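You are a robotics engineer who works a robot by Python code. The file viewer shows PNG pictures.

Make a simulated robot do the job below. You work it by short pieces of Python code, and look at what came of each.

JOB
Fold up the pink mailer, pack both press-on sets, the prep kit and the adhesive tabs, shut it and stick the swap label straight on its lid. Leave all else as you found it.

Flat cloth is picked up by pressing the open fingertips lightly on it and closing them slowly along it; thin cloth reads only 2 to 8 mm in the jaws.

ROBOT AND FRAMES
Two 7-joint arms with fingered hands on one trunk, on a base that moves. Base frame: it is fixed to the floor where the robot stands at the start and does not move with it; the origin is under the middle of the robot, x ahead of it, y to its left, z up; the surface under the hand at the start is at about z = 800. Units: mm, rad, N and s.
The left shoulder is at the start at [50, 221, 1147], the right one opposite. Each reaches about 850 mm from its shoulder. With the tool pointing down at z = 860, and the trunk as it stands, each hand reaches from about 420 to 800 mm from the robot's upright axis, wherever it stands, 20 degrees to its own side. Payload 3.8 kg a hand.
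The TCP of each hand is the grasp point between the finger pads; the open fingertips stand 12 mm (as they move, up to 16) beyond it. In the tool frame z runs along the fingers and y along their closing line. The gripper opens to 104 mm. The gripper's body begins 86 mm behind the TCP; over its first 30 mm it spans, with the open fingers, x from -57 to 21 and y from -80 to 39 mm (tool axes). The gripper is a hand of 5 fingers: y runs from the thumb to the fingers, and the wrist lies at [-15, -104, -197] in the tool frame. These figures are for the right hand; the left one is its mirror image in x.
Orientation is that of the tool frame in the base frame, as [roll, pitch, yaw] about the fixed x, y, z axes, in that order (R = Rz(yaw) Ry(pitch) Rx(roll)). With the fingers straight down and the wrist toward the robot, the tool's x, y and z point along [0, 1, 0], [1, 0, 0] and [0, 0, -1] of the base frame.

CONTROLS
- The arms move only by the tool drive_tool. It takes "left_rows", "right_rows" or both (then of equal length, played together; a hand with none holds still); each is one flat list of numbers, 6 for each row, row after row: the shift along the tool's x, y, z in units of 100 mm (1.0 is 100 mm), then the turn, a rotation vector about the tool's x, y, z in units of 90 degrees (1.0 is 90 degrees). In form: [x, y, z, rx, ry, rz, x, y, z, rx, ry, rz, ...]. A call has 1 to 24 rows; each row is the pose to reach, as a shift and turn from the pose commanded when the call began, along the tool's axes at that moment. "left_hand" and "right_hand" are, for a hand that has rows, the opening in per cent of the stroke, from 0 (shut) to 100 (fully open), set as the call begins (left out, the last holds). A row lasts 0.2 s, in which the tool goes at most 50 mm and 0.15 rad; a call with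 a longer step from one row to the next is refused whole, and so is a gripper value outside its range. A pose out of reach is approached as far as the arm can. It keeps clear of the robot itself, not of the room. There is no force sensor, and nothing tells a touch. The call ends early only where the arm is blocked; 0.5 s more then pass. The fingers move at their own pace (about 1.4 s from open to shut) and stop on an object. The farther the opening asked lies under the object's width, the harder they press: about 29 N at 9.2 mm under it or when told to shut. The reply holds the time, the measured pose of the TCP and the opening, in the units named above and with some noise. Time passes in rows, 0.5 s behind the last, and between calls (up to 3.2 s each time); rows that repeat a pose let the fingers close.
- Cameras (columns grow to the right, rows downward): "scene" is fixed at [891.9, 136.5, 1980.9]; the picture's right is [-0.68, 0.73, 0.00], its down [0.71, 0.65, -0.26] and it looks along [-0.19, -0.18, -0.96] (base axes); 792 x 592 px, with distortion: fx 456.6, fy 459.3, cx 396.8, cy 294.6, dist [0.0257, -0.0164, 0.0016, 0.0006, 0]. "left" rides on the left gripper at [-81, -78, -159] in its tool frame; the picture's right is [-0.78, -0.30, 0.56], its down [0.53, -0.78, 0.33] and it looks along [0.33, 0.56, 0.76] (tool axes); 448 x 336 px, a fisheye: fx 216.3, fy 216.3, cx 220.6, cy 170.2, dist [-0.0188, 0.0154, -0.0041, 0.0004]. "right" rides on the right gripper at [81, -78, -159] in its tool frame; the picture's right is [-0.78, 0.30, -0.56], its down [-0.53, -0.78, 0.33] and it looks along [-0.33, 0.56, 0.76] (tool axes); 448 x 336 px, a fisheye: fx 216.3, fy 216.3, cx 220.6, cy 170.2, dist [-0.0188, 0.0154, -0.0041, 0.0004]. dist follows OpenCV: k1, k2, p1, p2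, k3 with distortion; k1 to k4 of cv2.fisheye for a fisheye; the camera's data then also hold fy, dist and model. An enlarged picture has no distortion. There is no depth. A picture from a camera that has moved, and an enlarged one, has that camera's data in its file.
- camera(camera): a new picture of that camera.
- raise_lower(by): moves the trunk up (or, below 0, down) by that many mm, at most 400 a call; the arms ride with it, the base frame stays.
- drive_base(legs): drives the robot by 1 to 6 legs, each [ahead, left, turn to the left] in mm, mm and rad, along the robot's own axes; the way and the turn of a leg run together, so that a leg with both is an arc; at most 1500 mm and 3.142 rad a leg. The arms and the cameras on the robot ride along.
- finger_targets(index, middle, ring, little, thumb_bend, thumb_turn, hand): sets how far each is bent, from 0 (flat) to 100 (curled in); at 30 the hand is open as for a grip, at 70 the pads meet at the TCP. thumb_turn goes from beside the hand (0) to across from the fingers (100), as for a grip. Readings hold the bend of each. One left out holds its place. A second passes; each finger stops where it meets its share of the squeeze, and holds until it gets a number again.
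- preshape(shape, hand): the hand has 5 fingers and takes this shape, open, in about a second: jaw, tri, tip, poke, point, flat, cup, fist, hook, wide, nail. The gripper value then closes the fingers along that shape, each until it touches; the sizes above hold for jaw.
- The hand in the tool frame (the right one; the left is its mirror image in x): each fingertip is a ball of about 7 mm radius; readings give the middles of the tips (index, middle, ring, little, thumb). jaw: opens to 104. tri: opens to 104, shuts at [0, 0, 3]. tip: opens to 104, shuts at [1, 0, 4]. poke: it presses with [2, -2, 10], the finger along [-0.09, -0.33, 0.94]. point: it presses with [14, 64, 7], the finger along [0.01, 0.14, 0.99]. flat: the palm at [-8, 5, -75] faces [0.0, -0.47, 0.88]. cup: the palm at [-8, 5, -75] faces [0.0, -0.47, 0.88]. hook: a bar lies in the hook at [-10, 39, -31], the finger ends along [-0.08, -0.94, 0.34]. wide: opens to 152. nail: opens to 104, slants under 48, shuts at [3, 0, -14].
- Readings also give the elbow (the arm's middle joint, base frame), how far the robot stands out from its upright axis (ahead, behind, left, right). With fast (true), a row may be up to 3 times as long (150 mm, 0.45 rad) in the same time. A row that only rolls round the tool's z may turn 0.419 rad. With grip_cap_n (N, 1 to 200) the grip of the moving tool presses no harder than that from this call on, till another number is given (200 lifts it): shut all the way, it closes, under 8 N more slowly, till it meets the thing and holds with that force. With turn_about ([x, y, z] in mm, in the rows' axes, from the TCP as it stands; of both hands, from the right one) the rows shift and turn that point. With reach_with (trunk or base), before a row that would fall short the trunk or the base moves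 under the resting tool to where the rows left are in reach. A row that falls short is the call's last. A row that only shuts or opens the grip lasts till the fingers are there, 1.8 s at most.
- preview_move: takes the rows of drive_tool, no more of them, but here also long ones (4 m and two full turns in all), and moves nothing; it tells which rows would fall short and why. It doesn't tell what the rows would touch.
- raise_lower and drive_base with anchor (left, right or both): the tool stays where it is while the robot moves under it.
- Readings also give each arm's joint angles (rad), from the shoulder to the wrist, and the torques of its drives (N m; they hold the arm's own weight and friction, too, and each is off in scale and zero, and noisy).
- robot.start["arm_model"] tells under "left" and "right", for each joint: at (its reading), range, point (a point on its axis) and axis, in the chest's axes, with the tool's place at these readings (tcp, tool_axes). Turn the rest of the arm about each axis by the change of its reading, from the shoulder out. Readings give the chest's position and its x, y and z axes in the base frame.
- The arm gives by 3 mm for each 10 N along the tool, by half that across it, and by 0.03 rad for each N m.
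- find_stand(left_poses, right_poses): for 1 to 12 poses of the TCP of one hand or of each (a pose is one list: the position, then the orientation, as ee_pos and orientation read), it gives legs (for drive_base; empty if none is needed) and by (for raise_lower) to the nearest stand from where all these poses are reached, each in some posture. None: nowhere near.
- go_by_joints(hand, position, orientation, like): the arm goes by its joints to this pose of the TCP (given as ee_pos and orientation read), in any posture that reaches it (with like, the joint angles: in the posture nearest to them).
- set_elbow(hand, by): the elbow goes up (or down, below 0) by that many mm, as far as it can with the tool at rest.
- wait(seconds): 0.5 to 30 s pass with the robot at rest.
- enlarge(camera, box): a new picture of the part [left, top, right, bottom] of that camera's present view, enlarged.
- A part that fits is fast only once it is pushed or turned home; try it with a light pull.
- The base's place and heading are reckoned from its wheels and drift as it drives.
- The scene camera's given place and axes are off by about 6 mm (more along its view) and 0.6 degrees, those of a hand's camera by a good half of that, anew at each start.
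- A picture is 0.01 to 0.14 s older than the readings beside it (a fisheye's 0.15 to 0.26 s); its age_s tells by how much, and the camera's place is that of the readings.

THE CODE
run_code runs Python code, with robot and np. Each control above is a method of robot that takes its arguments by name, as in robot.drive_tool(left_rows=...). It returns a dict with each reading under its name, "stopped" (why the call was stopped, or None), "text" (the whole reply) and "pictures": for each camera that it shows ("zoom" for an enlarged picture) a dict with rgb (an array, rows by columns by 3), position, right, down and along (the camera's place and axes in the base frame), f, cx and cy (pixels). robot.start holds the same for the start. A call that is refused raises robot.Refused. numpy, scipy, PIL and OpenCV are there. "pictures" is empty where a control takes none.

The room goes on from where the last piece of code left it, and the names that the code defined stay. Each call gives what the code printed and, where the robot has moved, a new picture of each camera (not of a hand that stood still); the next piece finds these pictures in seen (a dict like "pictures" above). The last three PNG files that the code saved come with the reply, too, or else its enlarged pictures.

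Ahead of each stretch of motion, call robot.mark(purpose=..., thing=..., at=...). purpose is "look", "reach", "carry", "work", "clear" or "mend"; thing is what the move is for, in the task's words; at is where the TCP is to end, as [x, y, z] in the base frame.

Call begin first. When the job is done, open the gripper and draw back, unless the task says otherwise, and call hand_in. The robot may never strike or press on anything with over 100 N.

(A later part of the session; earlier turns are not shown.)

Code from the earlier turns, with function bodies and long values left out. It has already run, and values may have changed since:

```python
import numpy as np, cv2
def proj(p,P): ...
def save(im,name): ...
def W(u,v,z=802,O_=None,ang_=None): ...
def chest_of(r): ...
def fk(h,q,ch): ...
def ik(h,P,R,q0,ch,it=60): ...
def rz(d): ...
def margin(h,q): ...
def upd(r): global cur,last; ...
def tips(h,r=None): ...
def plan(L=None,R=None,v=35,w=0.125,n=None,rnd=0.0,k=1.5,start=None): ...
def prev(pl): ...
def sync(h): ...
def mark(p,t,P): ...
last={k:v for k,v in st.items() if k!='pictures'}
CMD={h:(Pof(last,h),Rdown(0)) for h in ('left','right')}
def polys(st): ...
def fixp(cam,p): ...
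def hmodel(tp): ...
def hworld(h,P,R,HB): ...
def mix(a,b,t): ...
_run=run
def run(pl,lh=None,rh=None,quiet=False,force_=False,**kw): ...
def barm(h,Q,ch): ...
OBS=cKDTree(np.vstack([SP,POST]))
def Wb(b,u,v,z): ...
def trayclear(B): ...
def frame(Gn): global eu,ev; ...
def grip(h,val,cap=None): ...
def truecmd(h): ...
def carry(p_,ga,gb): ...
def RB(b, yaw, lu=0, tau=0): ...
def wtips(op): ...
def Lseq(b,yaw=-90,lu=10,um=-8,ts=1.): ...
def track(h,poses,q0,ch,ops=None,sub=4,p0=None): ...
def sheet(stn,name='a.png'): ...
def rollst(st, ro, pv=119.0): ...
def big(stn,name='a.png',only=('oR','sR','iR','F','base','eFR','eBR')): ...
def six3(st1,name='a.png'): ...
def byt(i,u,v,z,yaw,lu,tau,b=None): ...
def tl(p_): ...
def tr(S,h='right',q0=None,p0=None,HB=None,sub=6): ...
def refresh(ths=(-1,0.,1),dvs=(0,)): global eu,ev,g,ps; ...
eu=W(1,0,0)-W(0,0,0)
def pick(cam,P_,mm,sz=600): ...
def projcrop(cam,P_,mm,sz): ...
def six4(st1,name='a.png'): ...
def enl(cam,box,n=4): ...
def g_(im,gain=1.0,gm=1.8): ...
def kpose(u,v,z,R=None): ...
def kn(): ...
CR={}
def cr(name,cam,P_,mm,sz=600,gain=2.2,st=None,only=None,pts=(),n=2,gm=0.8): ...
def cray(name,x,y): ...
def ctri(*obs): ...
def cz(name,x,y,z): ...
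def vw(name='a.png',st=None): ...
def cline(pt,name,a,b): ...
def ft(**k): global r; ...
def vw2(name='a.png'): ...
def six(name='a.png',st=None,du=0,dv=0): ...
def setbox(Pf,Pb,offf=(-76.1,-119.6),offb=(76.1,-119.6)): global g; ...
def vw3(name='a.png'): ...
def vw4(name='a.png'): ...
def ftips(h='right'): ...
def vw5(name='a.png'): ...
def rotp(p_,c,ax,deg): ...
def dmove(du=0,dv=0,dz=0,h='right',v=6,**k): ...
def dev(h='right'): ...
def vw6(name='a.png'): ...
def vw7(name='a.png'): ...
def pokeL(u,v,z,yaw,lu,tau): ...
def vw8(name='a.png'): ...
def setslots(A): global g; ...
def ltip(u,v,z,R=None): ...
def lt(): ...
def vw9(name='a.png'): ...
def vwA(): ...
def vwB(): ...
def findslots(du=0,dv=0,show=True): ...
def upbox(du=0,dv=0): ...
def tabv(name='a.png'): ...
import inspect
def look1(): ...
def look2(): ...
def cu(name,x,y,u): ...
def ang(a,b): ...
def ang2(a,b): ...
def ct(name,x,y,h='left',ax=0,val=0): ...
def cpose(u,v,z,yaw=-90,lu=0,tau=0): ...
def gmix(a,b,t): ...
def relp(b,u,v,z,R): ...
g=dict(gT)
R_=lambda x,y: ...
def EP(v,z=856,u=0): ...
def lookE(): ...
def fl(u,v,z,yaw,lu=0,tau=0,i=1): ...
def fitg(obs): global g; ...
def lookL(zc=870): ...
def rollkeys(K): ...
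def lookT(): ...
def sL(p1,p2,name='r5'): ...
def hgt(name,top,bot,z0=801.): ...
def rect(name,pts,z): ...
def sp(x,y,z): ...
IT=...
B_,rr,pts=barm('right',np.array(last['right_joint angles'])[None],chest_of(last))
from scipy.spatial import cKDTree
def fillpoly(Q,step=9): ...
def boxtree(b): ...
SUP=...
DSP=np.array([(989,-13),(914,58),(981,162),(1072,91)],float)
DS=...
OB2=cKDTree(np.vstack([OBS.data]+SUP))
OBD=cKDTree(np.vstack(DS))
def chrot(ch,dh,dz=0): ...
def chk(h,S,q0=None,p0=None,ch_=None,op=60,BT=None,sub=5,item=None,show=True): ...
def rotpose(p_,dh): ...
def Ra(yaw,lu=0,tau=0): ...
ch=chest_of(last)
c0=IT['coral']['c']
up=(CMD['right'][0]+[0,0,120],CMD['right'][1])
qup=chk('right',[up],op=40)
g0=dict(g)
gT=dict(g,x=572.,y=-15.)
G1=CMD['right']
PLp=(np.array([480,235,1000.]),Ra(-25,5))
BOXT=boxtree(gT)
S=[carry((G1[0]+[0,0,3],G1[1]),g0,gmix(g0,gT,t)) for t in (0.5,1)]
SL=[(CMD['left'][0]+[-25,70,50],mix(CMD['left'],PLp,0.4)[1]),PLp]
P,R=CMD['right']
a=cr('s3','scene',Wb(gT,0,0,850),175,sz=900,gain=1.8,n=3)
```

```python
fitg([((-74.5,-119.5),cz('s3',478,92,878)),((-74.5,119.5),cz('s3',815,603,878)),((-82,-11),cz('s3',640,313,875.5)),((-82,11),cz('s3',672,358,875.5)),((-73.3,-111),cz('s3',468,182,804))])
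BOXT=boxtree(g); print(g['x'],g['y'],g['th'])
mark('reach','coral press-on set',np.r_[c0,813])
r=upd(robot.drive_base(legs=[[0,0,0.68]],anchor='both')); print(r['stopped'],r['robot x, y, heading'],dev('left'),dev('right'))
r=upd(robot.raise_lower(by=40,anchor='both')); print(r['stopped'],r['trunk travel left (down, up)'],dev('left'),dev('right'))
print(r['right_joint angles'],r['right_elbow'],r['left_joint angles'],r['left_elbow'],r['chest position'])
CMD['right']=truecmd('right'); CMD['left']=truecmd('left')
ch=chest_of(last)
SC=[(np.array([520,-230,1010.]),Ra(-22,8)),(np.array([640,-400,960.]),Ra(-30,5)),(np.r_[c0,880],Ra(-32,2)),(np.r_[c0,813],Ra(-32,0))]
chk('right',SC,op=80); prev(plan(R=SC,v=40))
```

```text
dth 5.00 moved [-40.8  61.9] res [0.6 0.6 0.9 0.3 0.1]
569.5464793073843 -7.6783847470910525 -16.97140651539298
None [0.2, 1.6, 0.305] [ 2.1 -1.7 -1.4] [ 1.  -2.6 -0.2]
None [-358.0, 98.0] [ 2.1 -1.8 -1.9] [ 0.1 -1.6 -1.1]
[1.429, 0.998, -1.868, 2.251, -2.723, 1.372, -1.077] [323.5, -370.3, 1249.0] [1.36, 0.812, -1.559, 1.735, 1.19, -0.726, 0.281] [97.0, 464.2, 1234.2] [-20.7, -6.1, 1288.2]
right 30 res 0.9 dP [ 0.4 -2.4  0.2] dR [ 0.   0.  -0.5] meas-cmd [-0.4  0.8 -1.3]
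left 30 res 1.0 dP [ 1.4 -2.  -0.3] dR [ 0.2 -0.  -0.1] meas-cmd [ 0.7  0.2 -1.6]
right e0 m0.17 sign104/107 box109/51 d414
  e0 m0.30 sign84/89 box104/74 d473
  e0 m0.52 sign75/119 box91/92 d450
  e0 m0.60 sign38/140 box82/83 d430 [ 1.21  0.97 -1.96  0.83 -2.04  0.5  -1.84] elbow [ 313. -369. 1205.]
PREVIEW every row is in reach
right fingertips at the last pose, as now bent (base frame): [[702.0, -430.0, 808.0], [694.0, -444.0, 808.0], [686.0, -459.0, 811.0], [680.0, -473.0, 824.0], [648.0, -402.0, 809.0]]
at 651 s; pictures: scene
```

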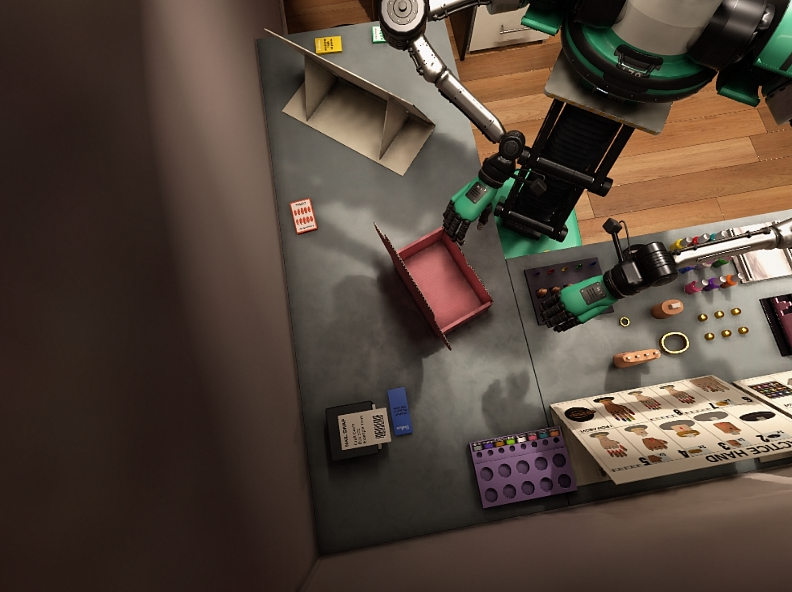

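```python
SC=[(np.array([520,-230,1010.]),Ra(-22,8)),(np.array([645,-405,950.]),Ra(-30,4)),(np.r_[c0,872],Ra(-32,1))]
r=run(plan(R=SC,v=42),rh=78,quiet=True); print(dev('right'),r['right_elbow'],r['right_opening'])
def corners(it,z=None):
    a_=np.radians(it['a']); e1=np.array([np.cos(a_),np.sin(a_)]); e2=np.array([-e1[1],e1[0]])
    return np.array([np.r_[it['c']+i*e1*it['L']/2+j*e2*it['W']/2,z or it['z']] for i,j in((1,1),(1,-1),(-1,-1),(-1,1))])
def seeit(it,h='right'):
    a=cr('h1',h,np.r_[it['c'],it['z']],62,sz=800,gain=1.6,n=2,pts=corners(it)); b=cr('s1','scene',tips(h).mean(0),70,sz=800,gain=1.8,n=2,pts=tips(h)); save(np.hstack([a,b]),'a.png')
seeit(IT['coral'])
```

```text
[-1.3 -0.4  1.5] [293.7, -405.8, 1237.9] 81.6
at 655 s; pictures: scene, right, a.png
```

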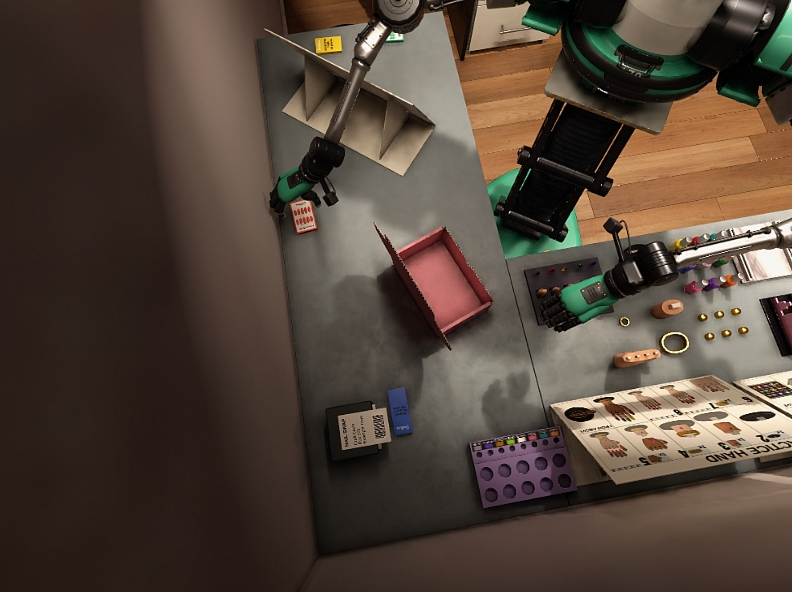

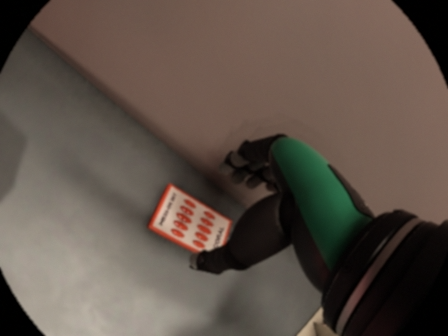

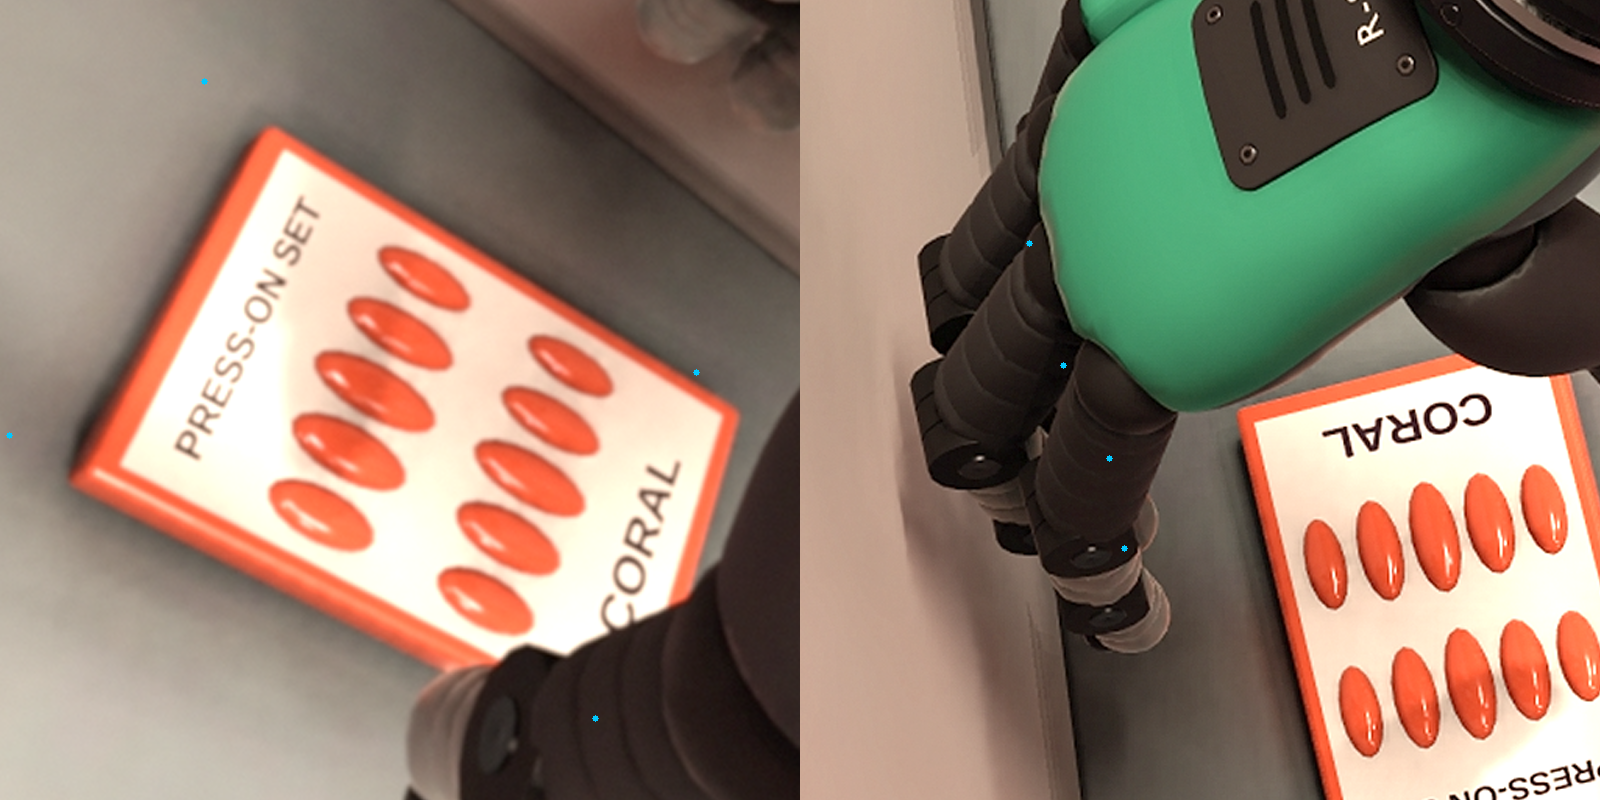

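```python
def fromhand(it,pix,idx,name='h1'):
    Q=np.array([cz(name,x,y,it['z']) for x,y in pix])[:,:2]; A=corners(it)[idx,:2]
    ca,cb=A.mean(0),Q.mean(0); H=(A-ca).T@(Q-cb); th=np.arctan2(H[0,1]-H[1,0],H[0,0]+H[1,1]); Rm=rz(np.degrees(th))[:2,:2]
    c=cb+Rm@(it['c']-ca); print('shift',(c-it['c']).round(1),'turn %.1f'%np.degrees(th),'res',np.linalg.norm((A-ca)@Rm.T+cb-Q,axis=1).round(1))
    return dict(it,c=c,a=it['a']+np.degrees(th))
p_,M_=CR['h1']; print((proj(p_,corners(IT['coral']))*M_[0,0]+M_[:,2]).round())
co=fromhand(IT['coral'],[(96,470),(274,129),(738,412)],[0,1,2])
e2=np.array([np.cos(np.radians(co['a']-90)),np.sin(np.radians(co['a']-90))])
print('wall at',[((cz('h1',x,y,801)[:2]-co['c'])@e2).round() for x,y in ((460,5),(795,275))],'tips',((tips('right')[:,:2]-co['c'])@e2).round())
```

```text
[[ 10. 436.]
 [204.  81.]
 [697. 373.]
 [596. 719.]]
shift [-6.9 -9.1] turn -0.9 res [1.6 0.9 1.9]
wall at [np.float64(73.0), np.float64(64.0)] tips [ 46.  46.  49.  48. -48.]
at 655 s; pictures: none, as the robot has not moved
```

```python
_fixp0=fixp; DRM=np.eye(3); DRT=np.zeros(3)
def fixp(cam,p):
    p=_fixp0(cam,p)
    if cam=='scene':
        p=dict(p); p['position']=DRM@np.array(p['position'],float)+DRT
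        for k in ('right','down','along'): p[k]=DRM@np.array(p[k],float)
    return p
def drift(deg,t=(0,0)):
    global DRM,DRT,g,OB2,OBD,BOXT
    Rm=rz(deg); t=np.r_[t,0.]; DRM=Rm@DRM; DRT=Rm@DRT+t
    c=Rm@[g['x'],g['y'],0]+t; g=dict(g,x=c[0],y=c[1],th=g['th']+deg); frame(g)
    for k in IT: IT[k]=dict(IT[k],c=(Rm@np.r_[IT[k]['c'],0]+t)[:2],a=IT[k]['a']+deg)
    OB2=cKDTree(OB2.data@Rm.T+t); OBD=cKDTree(OBD.data@Rm.T+t); BOXT=boxtree(g)
drift(-0.85); print(IT['coral']['c'],co['c'])
Rg=Ra(co['a']-90,0); Pg=np.r_[co['c'],813]+Rg@[4,0,0]
chk('right',[(Pg,Rg)],op=70)
r=run(plan(R=[(Pg+[0,0,28],Rg),(Pg+[0,0,1],Rg)],v=15),rh=69,quiet=True); print(dev('right'),tips('right').round(),r['right_elbow'])
seeit(co)
```

```text
[ 668.11 -429.16] [ 667.55 -428.29]
right e0 m0.65 sign36/149 box77/78 d427 [ 1.18  0.99 -1.92  0.84 -2.06  0.52 -1.85] elbow [ 307. -374. 1204.]
[ 0.7  0.2 -0.6] [[ 710. -443.  810.]
 [ 700. -457.  809.]
 [ 692. -472.  813.]
 [ 683. -484.  827.]
 [ 633. -401.  810.]] [307.6, -376.0, 1204.0]
at 656 s; pictures: scene, right, a.png
```

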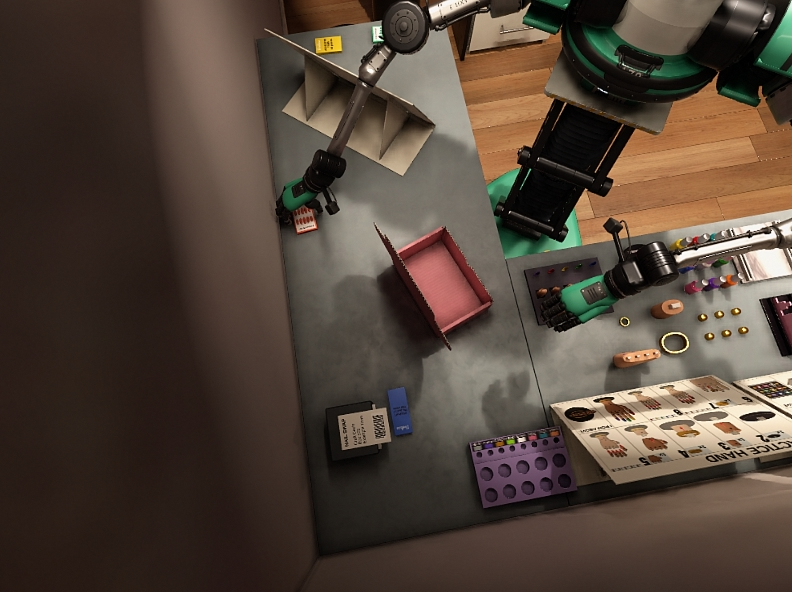

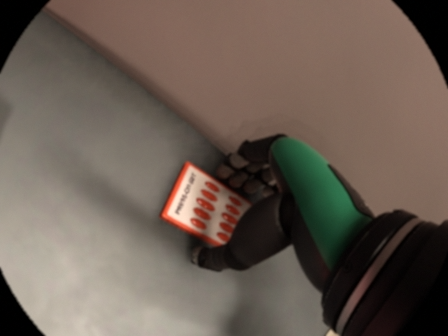

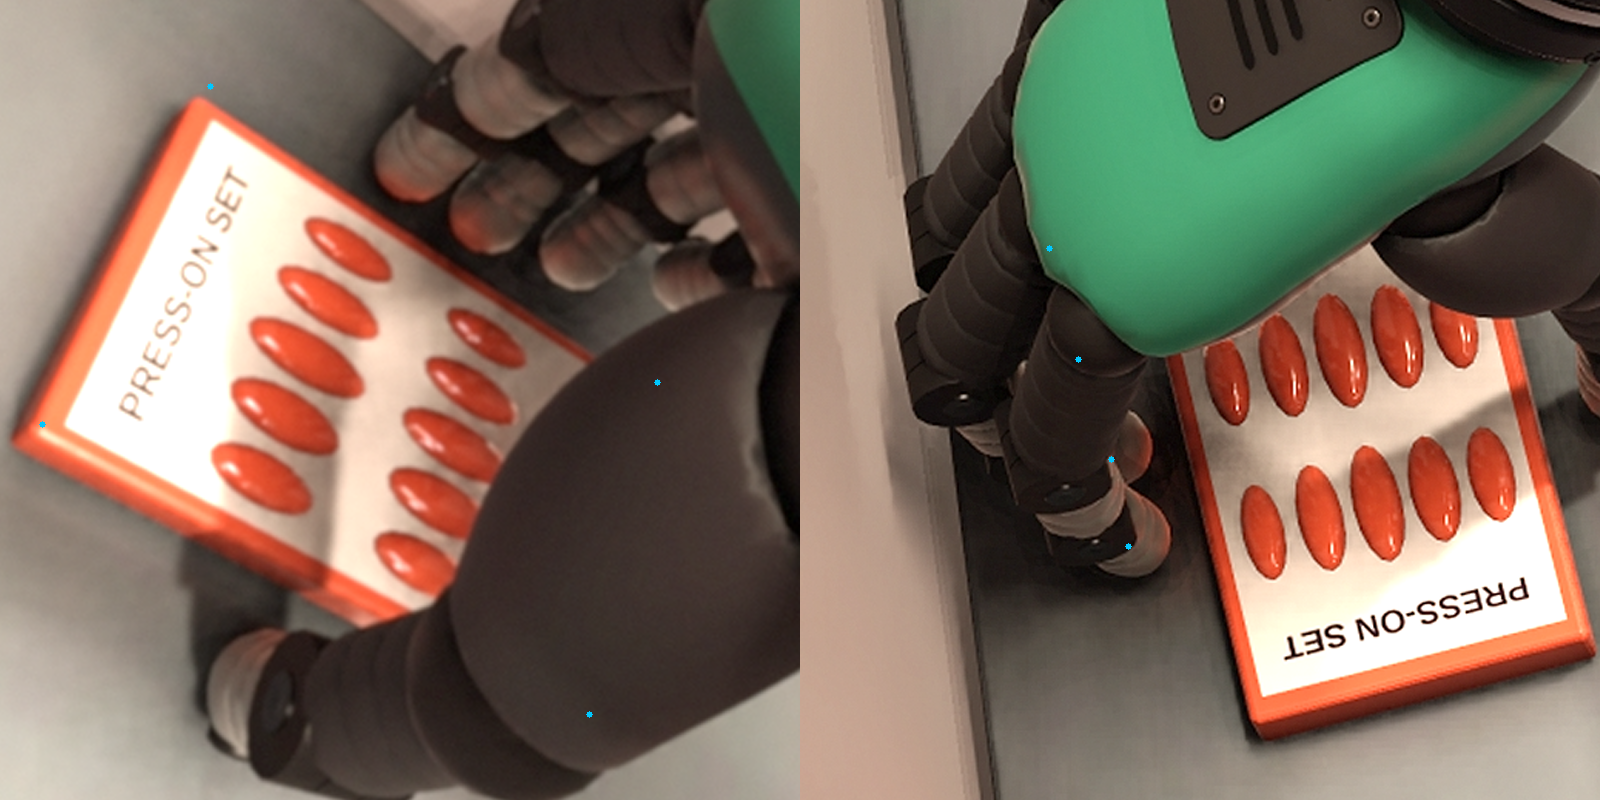

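```python
r=run(plan(R=[(Pg+[0,0,-1],Rg)],v=1),rh=40,quiet=True,grip_cap_n=12); print(r['right_opening'],dev('right'))
def itemsph(it,dx=-4):
    return np.array([[dx+x,y,6,7] for x in np.linspace(-it['L']/2+6,it['L']/2-6,7) for y in np.linspace(-it['W']/2+6,it['W']/2-6,4)])
def inbox(u,v,z,dx=4,lu=0): R=RB(g,0,lu,0); return (W(u,v,z)+R@[dx,0,0],R)
SC=[(Pg+[0,0,70],Rg),(np.array([610,-375,965.]),Ra(-30,4)),(np.array([520,-220,985.]),Ra(-22,4)),inbox(-8,-60,955),inbox(4,-53,900)]
chk('right',SC+[inbox(8,-53,817)],op=57,item=itemsph(co))
mark('carry','coral press-on set',inbox(8,-53,817)[0])
r=run(plan(R=SC[:1],v=25),quiet=True); print(r['right_opening'],dev('right')); seeit(dict(co,z=880))
```

```text
51.3 [ 0.1 -0.4  0. ]
right e0 m0.66 sign44/146 box79/80 d430
  e0 m0.46 sign83/109 box91/92 d456
  e0 m0.33 sign87/89 box83/31 d434
  e0 m0.35 sign100/125 box61/33 d345
  e0 m0.38 sign78/218 box45/15 d324
  e0 m0.28 sign43/217 box12/9 d319 [ 1.24  0.71 -1.9   1.53 -2.58  1.13 -1.22] elbow [ 345. -299. 1194.]
51.3 [ 0.2 -0.2 -0.4]
at 659 s; pictures: scene, right, a.png
```

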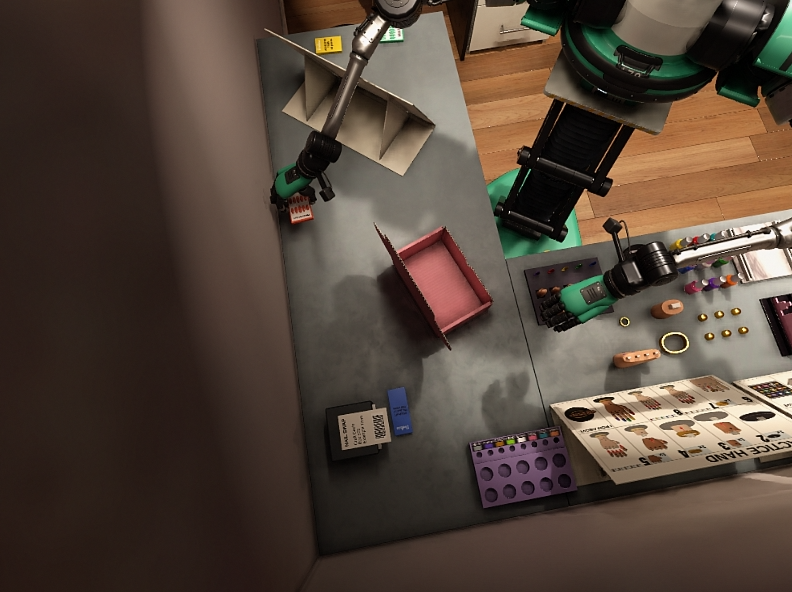

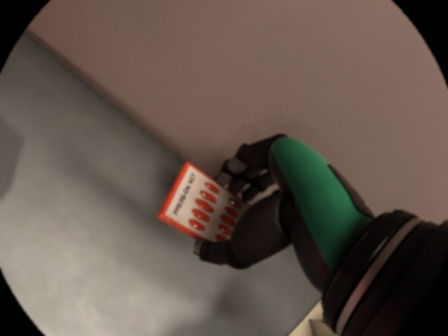

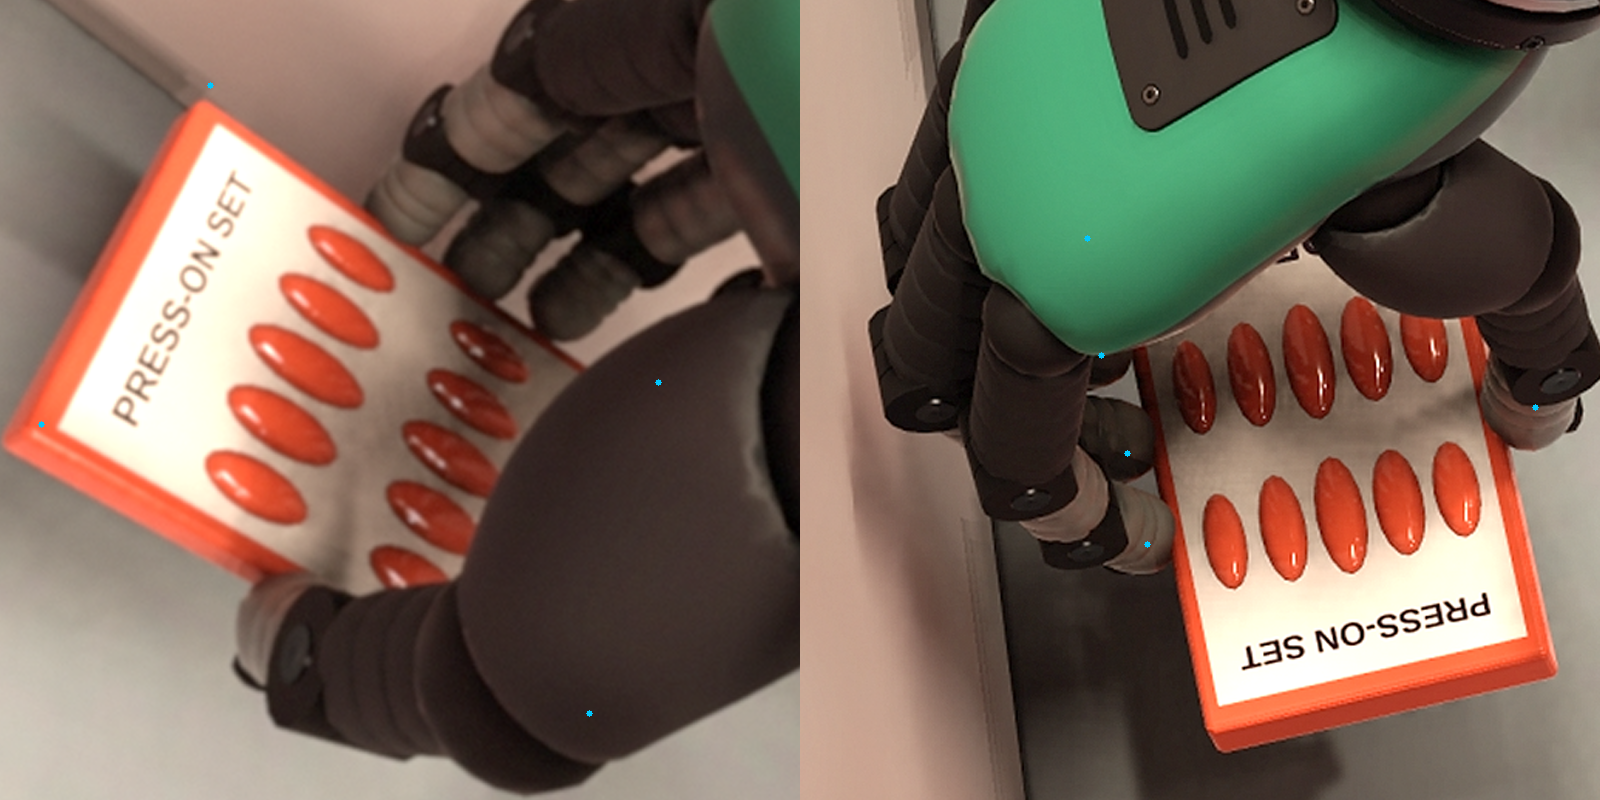

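```python
r=run(plan(R=SC[1:],v=36),quiet=True); print(r['right_opening'],dev('right'))
def seebox(h='right'):
    pts=[W(u,v,z) for u,v,z in ((-74.5,-119.5,878),(-74.5,119.5,878),(74.5,119.5,878),(74.5,-119.5,878),(-82,-11,875.5),(-82,11,875.5),(73.3,111,804),(73.3,-111,804))]
    a=cr('h1',h,W(0,20 if h=='right' else -20,840),95,sz=800,gain=1.7,n=2,pts=pts); b=cr('s3','scene',W(0,0,850),160,sz=800,gain=1.8,n=2,pts=pts+list(tips(h))); save(np.hstack([a,b]),'a.png')
seebox()
```

```text
50.8 [-1.3  0.7 -1.3]
at 663 s; pictures: scene, right, a.png
```

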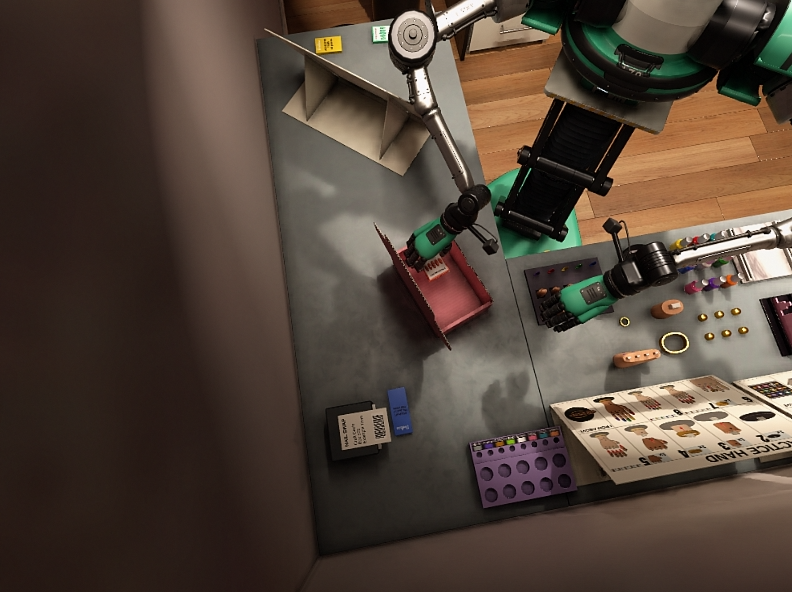

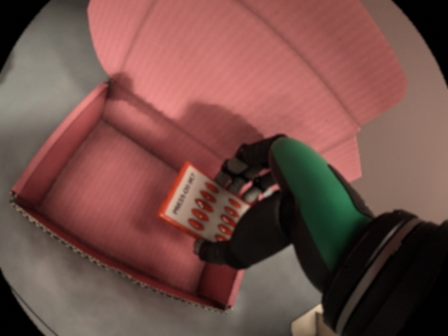

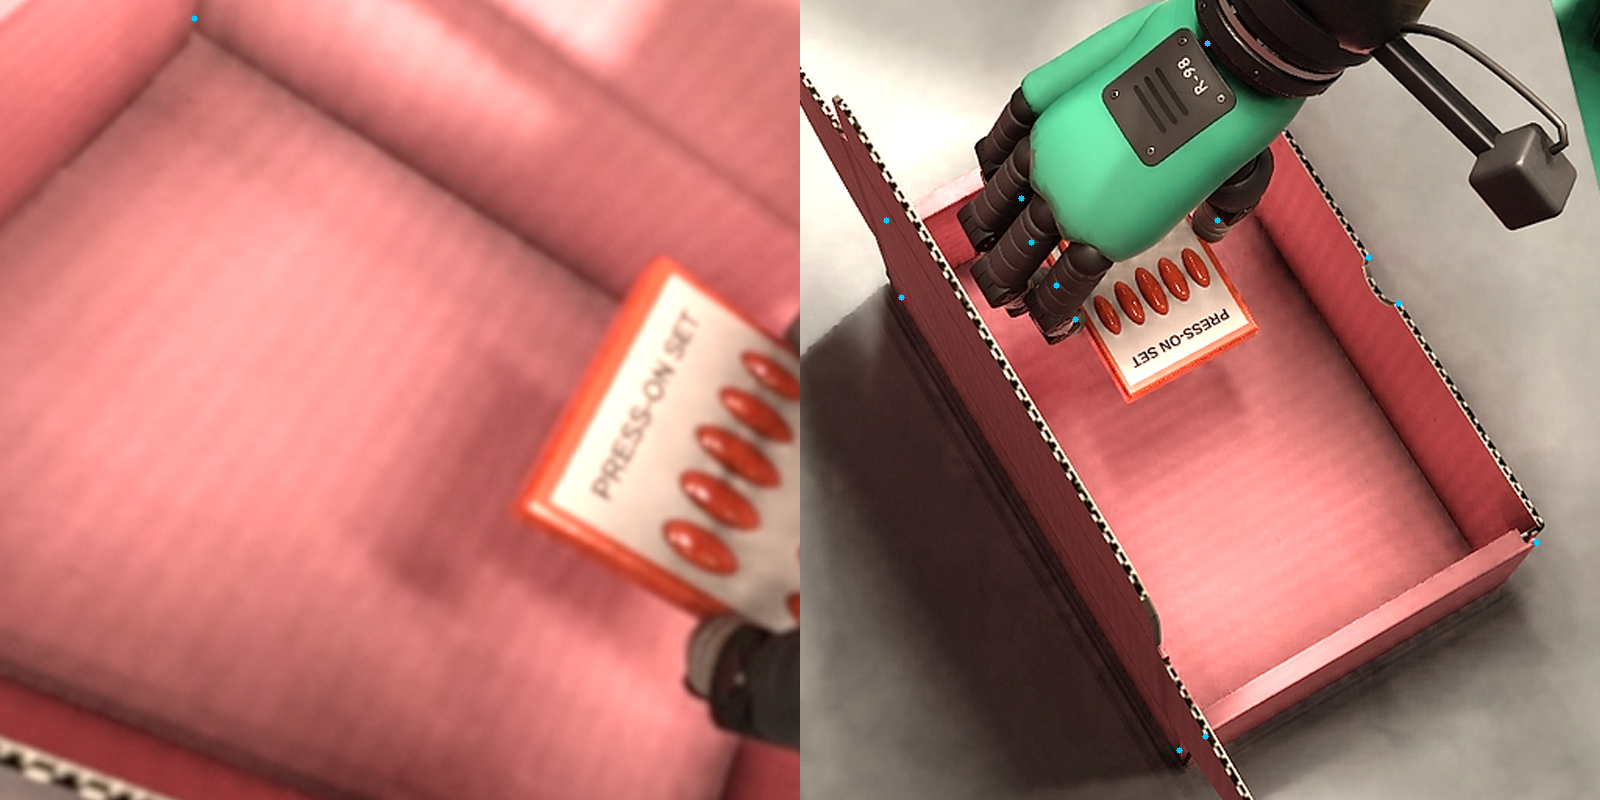

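```python
r=run(plan(R=[inbox(9,-52,840),inbox(10,-52,816)],v=20),quiet=True); print(r['right_opening'],dev('right'))
mark('clear','coral press-on set',inbox(0,-52,950)[0])
r=grip('right',66)
r=run(plan(R=[inbox(9,-52,860),inbox(-5,-55,920),inbox(-40,-70,975)],v=30),quiet=True); print(dev('right'))
seebox()
ch=chest_of(last); q0=np.array(last['right_joint angles'])
m=IT['mint']; t=IT['tabs']; print(m,t)
def anchored(h,dh,dz,n=8):
    q=np.array(last[h+'_joint angles'])
    for i in range(1,n+1): q,e=ik(h,*CMD[h],q,chrot(ch,dh*i/n,0))
    for i in range(1,n+1): q,e=ik(h,*CMD[h],q,chrot(ch,dh,dz*i/n))
    return q,e*300
for dh,dz in ((-0.7,-40),(-0.9,-40),(-1.1,-40),(-0.9,-130)):
    qa,e=anchored('right',dh,dz); print('== dh',dh,dz,qa.round(2),round(e))
    for it in (m,t):
        for yaw in (it['a']-90,it['a']-270):
            q,e=ik('right',np.r_[it['c'],813],Ra(yaw),np.array([1.0,0.3,-1.5,1.2,-2,1,-1.5]),chrot(ch,dh,dz),it=200); print(round(yaw),round(e*300),round(margin('right',q),2),q.round(2))
```

```text
50.6 [-0.1  0.5  0.4]
right opening 70.3 None
[-2.1 -0.3 -0.9]
{'c': array([  54.88, -668.89]), 'L': np.float64(95.7), 'W': np.float64(57.4), 'a': np.float64(135.85), 'a2': np.float64(136.3), 'z': 811} {'c': array([ 209.9, -777.1]), 'L': np.float64(79.7), 'W': np.float64(55.0), 'a': np.float64(138.85), 'a2': np.float64(139.0), 'z': 811}
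== dh -0.7 -40 [ 1.53  0.05 -1.71  1.43 -2.27  1.3  -1.69] 0
46 26 0.0 [-1.15  1.97 -0.14  1.05 -2.86 -1.09 -2.49]
-134 0 0.64 [ 0.97  1.45 -1.59  1.58 -2.22  1.34 -0.79]
49 159 0.01 [ 1.06  0.78 -2.51  0.05 -2.66 -1.64 -2.33]
-131 15 0.07 [ 1.16  0.57 -1.94  0.1  -1.7   1.12 -1.46]
== dh -0.9 -40 [ 1.5  -0.2  -1.7   1.24 -2.25  1.23 -1.82] 0
46 2 0.0 [ 1.08  0.74 -2.55  0.03 -2.86 -1.58 -2.3 ]
-134 0 0.57 [ 1.08  1.15 -1.58  1.42 -2.29  1.42 -0.9 ]
49 181 0.03 [ 1.25  0.58 -2.53  0.15 -2.82 -1.55 -2.27]
-131 52 0.3 [ 1.23  0.49 -1.83  0.33 -1.97  1.21 -1.33]
== dh -1.1 -40 [ 1.21 -0.4  -1.41  1.05 -2.58  1.33 -2.1 ] 38
46 66 0.0 [ 1.34  0.6  -2.57  0.33 -2.86 -1.44 -2.29]
-134 0 0.54 [ 1.16  0.83 -1.61  1.2  -2.32  1.43 -1.01]
49 206 0.0 [ 1.48  0.46 -2.57  0.46 -2.86 -1.38 -2.23]
-131 90 0.36 [ 1.26  0.32 -1.8   0.4  -2.08  1.26 -1.3 ]
== dh -0.9 -130 [ 1.64 -0.19 -1.56  1.27 -2.14  1.34 -1.9 ] 0
46 35 0.0 [ 1.22  0.8  -2.57  0.03 -2.86 -1.74 -2.24]
-134 0 0.41 [ 1.21  1.29 -1.52  1.6  -2.25  1.6  -0.98]
49 159 0.0 [ 1.49  0.68 -2.57  0.34 -2.86 -1.56 -2.22]
-131 19 0.32 [ 1.37  0.51 -1.68  0.36 -2.1   1.34 -1.43]
at 668 s; pictures: scene, right, a.png
```

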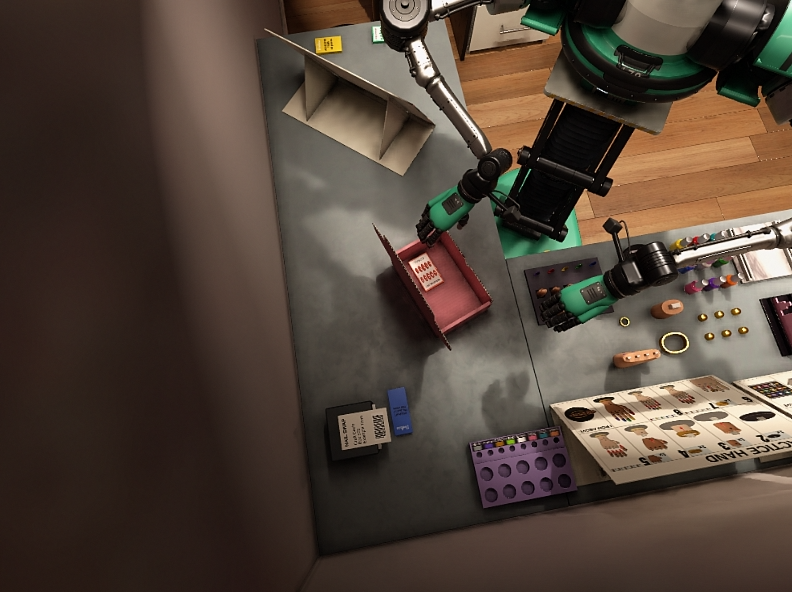

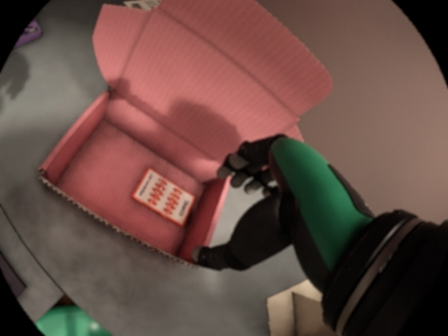

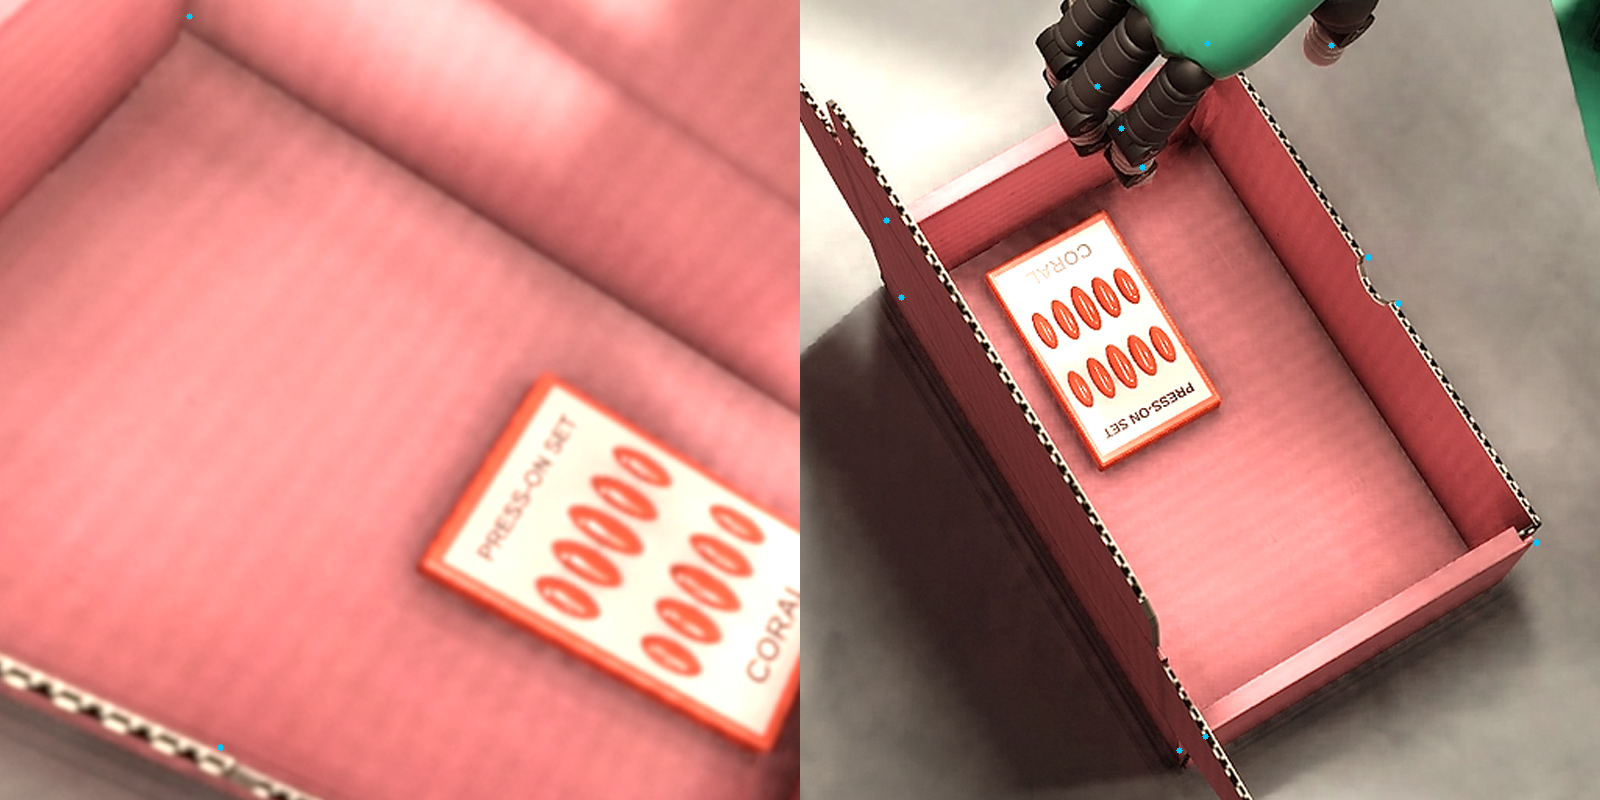

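```python
def gp(it,yaw,z,lu=0,dx=4,tau=0): R=Ra(yaw,lu,tau); return (np.r_[it['c'],z]+R@[dx,0,0],R)
def PP(x,y,z,yaw,lu=0,tau=0): return (np.array([x,y,z],float),Ra(yaw,lu,tau))
for dh,dz in ((-0.55,-40),(-0.55,-110)):
    qa,e=anchored('right',dh,dz); c2=chrot(ch,dh,dz); print('== dh',dh,dz,qa.round(2),round(e))
    over=[PP(480,-190,1090,-25,20),PP(380,-370,1140,-45,32),PP(230,-540,1100,-80,25),PP(90,-650,980,-115,8)]
    q1=chk('right',over+[gp(m,-134,870),gp(m,-134,813)],q0=qa,ch_=c2,op=75)
    q2=chk('right',over[:2]+[PP(260,-600,1120,-55,28),PP(200,-740,1000,-45,12),gp(t,-41,870),gp(t,-41,813)],q0=qa,ch_=c2,op=96)
```

```text
== dh -0.55 -40 [ 1.54  0.23 -1.72  1.58 -2.28  1.35 -1.6 ] 0
right e0 m0.36 sign120/150 box107/75 d402
  e0 m0.07 sign93/33 box211/161 d547
  e0 m0.01 sign105/42 box344/342 d719
  e0 m0.09 sign133/134 box421/422 d824
  e0 m0.28 sign165/166 box542/547 d951
  e0 m0.08 sign137/138 box543/558 d965 [ 1.82  1.7  -2.48  1.65 -2.24  1.3  -0.77] elbow [-118. -498. 1220.]
right e0 m0.36 sign120/150 box107/70 d395
  e0 m0.07 sign93/26 box211/160 d545
  e0 m0.02 sign108/44 box357/347 d733
  e0 m0.25 sign174/130 box484/485 d888
  e8 m0.00 sign104/63 box572/577 d975
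  e24 m0.00 sign84/42 box559/576 d960 [-1.15  1.78  0.22  1.17 -1.14  0.1  -3.  ] elbow [ -34. -511. 1246.]
== dh -0.55 -110 [ 1.64  0.25 -1.63  1.61 -2.18  1.44 -1.66] 0
right e0 m0.42 sign98/150 box107/75 d402
  e0 m0.11 sign93/33 box211/161 d547
  e0 m0.04 sign105/42 box344/342 d719
  e0 m0.05 sign133/134 box421/422 d824
  e0 m0.17 sign165/166 box540/547 d949
  e0 m0.29 sign137/138 box541/558 d962 [ 1.9   1.89 -2.27  1.8  -2.32  1.54 -0.95] elbow [-164. -478. 1138.]
right e0 m0.42 sign98/150 box107/70 d395
  e0 m0.11 sign93/26 box211/160 d545
  e0 m0.06 sign108/44 box357/347 d733
  e0 m0.25 sign174/130 box484/485 d888
  e4 m0.00 sign104/63 box576/577 d978
  e6 m0.00 sign76/42 box569/576 d968 [ 2.07  1.59 -2.57  1.21 -1.48  0.43 -3.  ] elbow [ -86. -506. 1160.]
at 668 s; pictures: none, as the robot has not moved
```

```python
for dh,dz in ((-0.25,-90),(-0.4,-90),(-0.55,-90),(-0.4,-160)):
    qa,e=anchored('right',dh,dz); c2=chrot(ch,dh,dz); print('== dh',dh,dz,qa.round(2),round(e))
    over=[PP(480,-190,1080,-35,18),PP(370,-390,1135,-65,28),PP(230,-560,1090,-100,20)]
    q1=chk('right',over+[PP(100,-650,970,-125,6),gp(m,-134,870),gp(m,-134,813)],q0=qa,ch_=c2,op=75)
    q2=chk('right',over+[PP(190,-720,970,-125,8),gp(t,-131,870),gp(t,-131,813)],q0=qa,ch_=c2,op=75)
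```

```text
== dh -0.25 -90 [ 1.64  0.64 -1.69  1.88 -2.21  1.52 -1.49] 0
right e0 m0.15 sign81/148 box106/75 d402
  e33 m0.00 sign88/30 box206/160 d553
  e68 m0.00 sign81/39 box270/307 d655
  e0 m0.13 sign117/118 box422/423 d826
  e0 m0.18 sign158/159 box534/540 d942
  e0 m0.33 sign137/138 box544/558 d966 [ 0.94  2.12 -1.88  1.85 -2.08  1.06 -0.69] elbow [ -61. -488. 1268.]
right e0 m0.15 sign81/148 box106/75 d402
  e33 m0.00 sign88/30 box206/160 d553
  e68 m0.00 sign81/39 box270/307 d655
  e0 m0.21 sign85/86 box418/419 d821
  e0 m0.55 sign52/53 box502/518 d908
  e0 m0.77 sign25/26 box527/544 d922 [ 0.7   1.62 -1.4   1.08 -1.85  1.15 -1.1 ] elbow [  60. -510. 1188.]
== dh -0.4 -90 [ 1.62  0.44 -1.67  1.74 -2.21  1.47 -1.56] 0
right e0 m0.22 sign95/148 box106/75 d402
  e0 m0.00 sign88/30 box206/160 d553
  e54 m0.00 sign84/39 box306/307 d688
  e0 m0.21 sign117/118 box422/423 d826
  e0 m0.37 sign158/159 box535/540 d943
  e0 m0.51 sign137/138 box544/558 d967 [ 0.66  1.94 -1.53  1.82 -2.04  1.11 -0.68] elbow [ -75. -498. 1261.]
right e0 m0.22 sign95/148 box106/75 d402
  e0 m0.00 sign88/30 box206/160 d553
  e54 m0.00 sign84/39 box306/307 d688
  e0 m0.21 sign85/86 box418/419 d821
  e0 m0.47 sign52/53 box501/518 d908
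  e0 m0.58 sign25/26 box526/544 d921 [ 0.52  1.36 -0.84  0.98 -2.19  1.36 -1.21] elbow [  28. -505. 1133.]
== dh -0.55 -90 [ 1.61  0.25 -1.66  1.6  -2.21  1.42 -1.64] 0
right e0 m0.29 sign104/148 box106/75 d402
  e0 m0.00 sign88/30 box206/160 d553
  e24 m0.00 sign101/39 box306/307 d688
  e32 m0.00 sign103/118 box413/423 d816
  e0 m0.33 sign158/159 box533/540 d941
  e0 m0.59 sign137/138 box543/558 d965 [ 1.01  1.76 -1.63  1.76 -2.15  1.33 -0.79] elbow [-127. -496. 1209.]
right e0 m0.29 sign104/148 box106/75 d402
  e0 m0.00 sign88/30 box206/160 d553
  e24 m0.00 sign101/39 box306/307 d688
  e13 m0.00 sign85/86 box415/419 d818
  e0 m0.00 sign52/53 box501/518 d907
  e0 m0.06 sign25/26 box526/544 d921 [ 1.61  1.03 -2.48  0.8  -1.58  1.12 -1.18] elbow [  68. -491. 1176.]
== dh -0.4 -160 [ 1.73  0.44 -1.58  1.74 -2.1   1.55 -1.63] 0
right e0 m0.17 sign67/148 box106/75 d402
  e0 m0.00 sign88/30 box206/160 d553
  e109 m0.00 sign101/39 box306/307 d688
  e0 m0.04 sign117/118 box422/423 d826
  e0 m0.31 sign158/159 box532/540 d940
  e0 m0.38 sign137/138 box542/558 d964 [ 0.93  2.1  -1.56  1.93 -2.03  1.3  -0.84] elbow [-124. -477. 1203.]
right e0 m0.17 sign67/148 box106/75 d402
  e0 m0.00 sign88/30 box206/160 d553
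  e109 m0.00 sign101/39 box306/307 d688
  e0 m0.05 sign85/86 box418/419 d821
  e0 m0.32 sign52/53 box500/518 d906
  e0 m0.46 sign25/26 box523/544 d921 [ 0.6   1.5  -0.87  1.12 -2.13  1.46 -1.23] elbow [   9. -513. 1102.]
at 668 s; pictures: none, as the robot has not moved
```

```python
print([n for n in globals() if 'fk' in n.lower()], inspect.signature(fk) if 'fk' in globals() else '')
mark('reach','mint press-on set',np.r_[m['c'],813])
r=upd(robot.drive_base(legs=[[0,0,-0.45]],anchor='both')); print(r['stopped'],r['robot x, y, heading'],dev('left'),dev('right'))
r=upd(robot.raise_lower(by=-60,anchor='both')); print(r['stopped'],r['trunk travel left (down, up)'],dev('left'),dev('right'))
print(r['right_joint angles'],r['right_elbow'],r['chest position'])
CMD['right']=truecmd('right'); CMD['left']=truecmd('left'); ch=chest_of(last)
x=fk('right',np.array(r['right_joint angles']),ch); print([np.shape(a) for a in x], x[0].round())
b=cr('s1','scene',tips('right').mean(0),60,sz=700,gain=1.8,n=2,pts=tips('right')); seebox(); save(b,'b.png')
```

```text
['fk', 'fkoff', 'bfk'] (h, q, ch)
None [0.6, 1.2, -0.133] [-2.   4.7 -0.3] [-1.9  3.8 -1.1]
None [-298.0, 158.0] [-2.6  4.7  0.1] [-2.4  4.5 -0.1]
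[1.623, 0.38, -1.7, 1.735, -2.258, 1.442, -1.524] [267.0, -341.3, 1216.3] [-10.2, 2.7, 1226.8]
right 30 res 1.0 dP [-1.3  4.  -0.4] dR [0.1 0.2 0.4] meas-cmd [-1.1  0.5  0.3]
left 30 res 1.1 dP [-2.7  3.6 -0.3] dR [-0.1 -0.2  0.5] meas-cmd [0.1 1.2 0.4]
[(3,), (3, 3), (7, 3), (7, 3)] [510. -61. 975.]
at 674 s; pictures: scene, right, left, a.png, b.png
```

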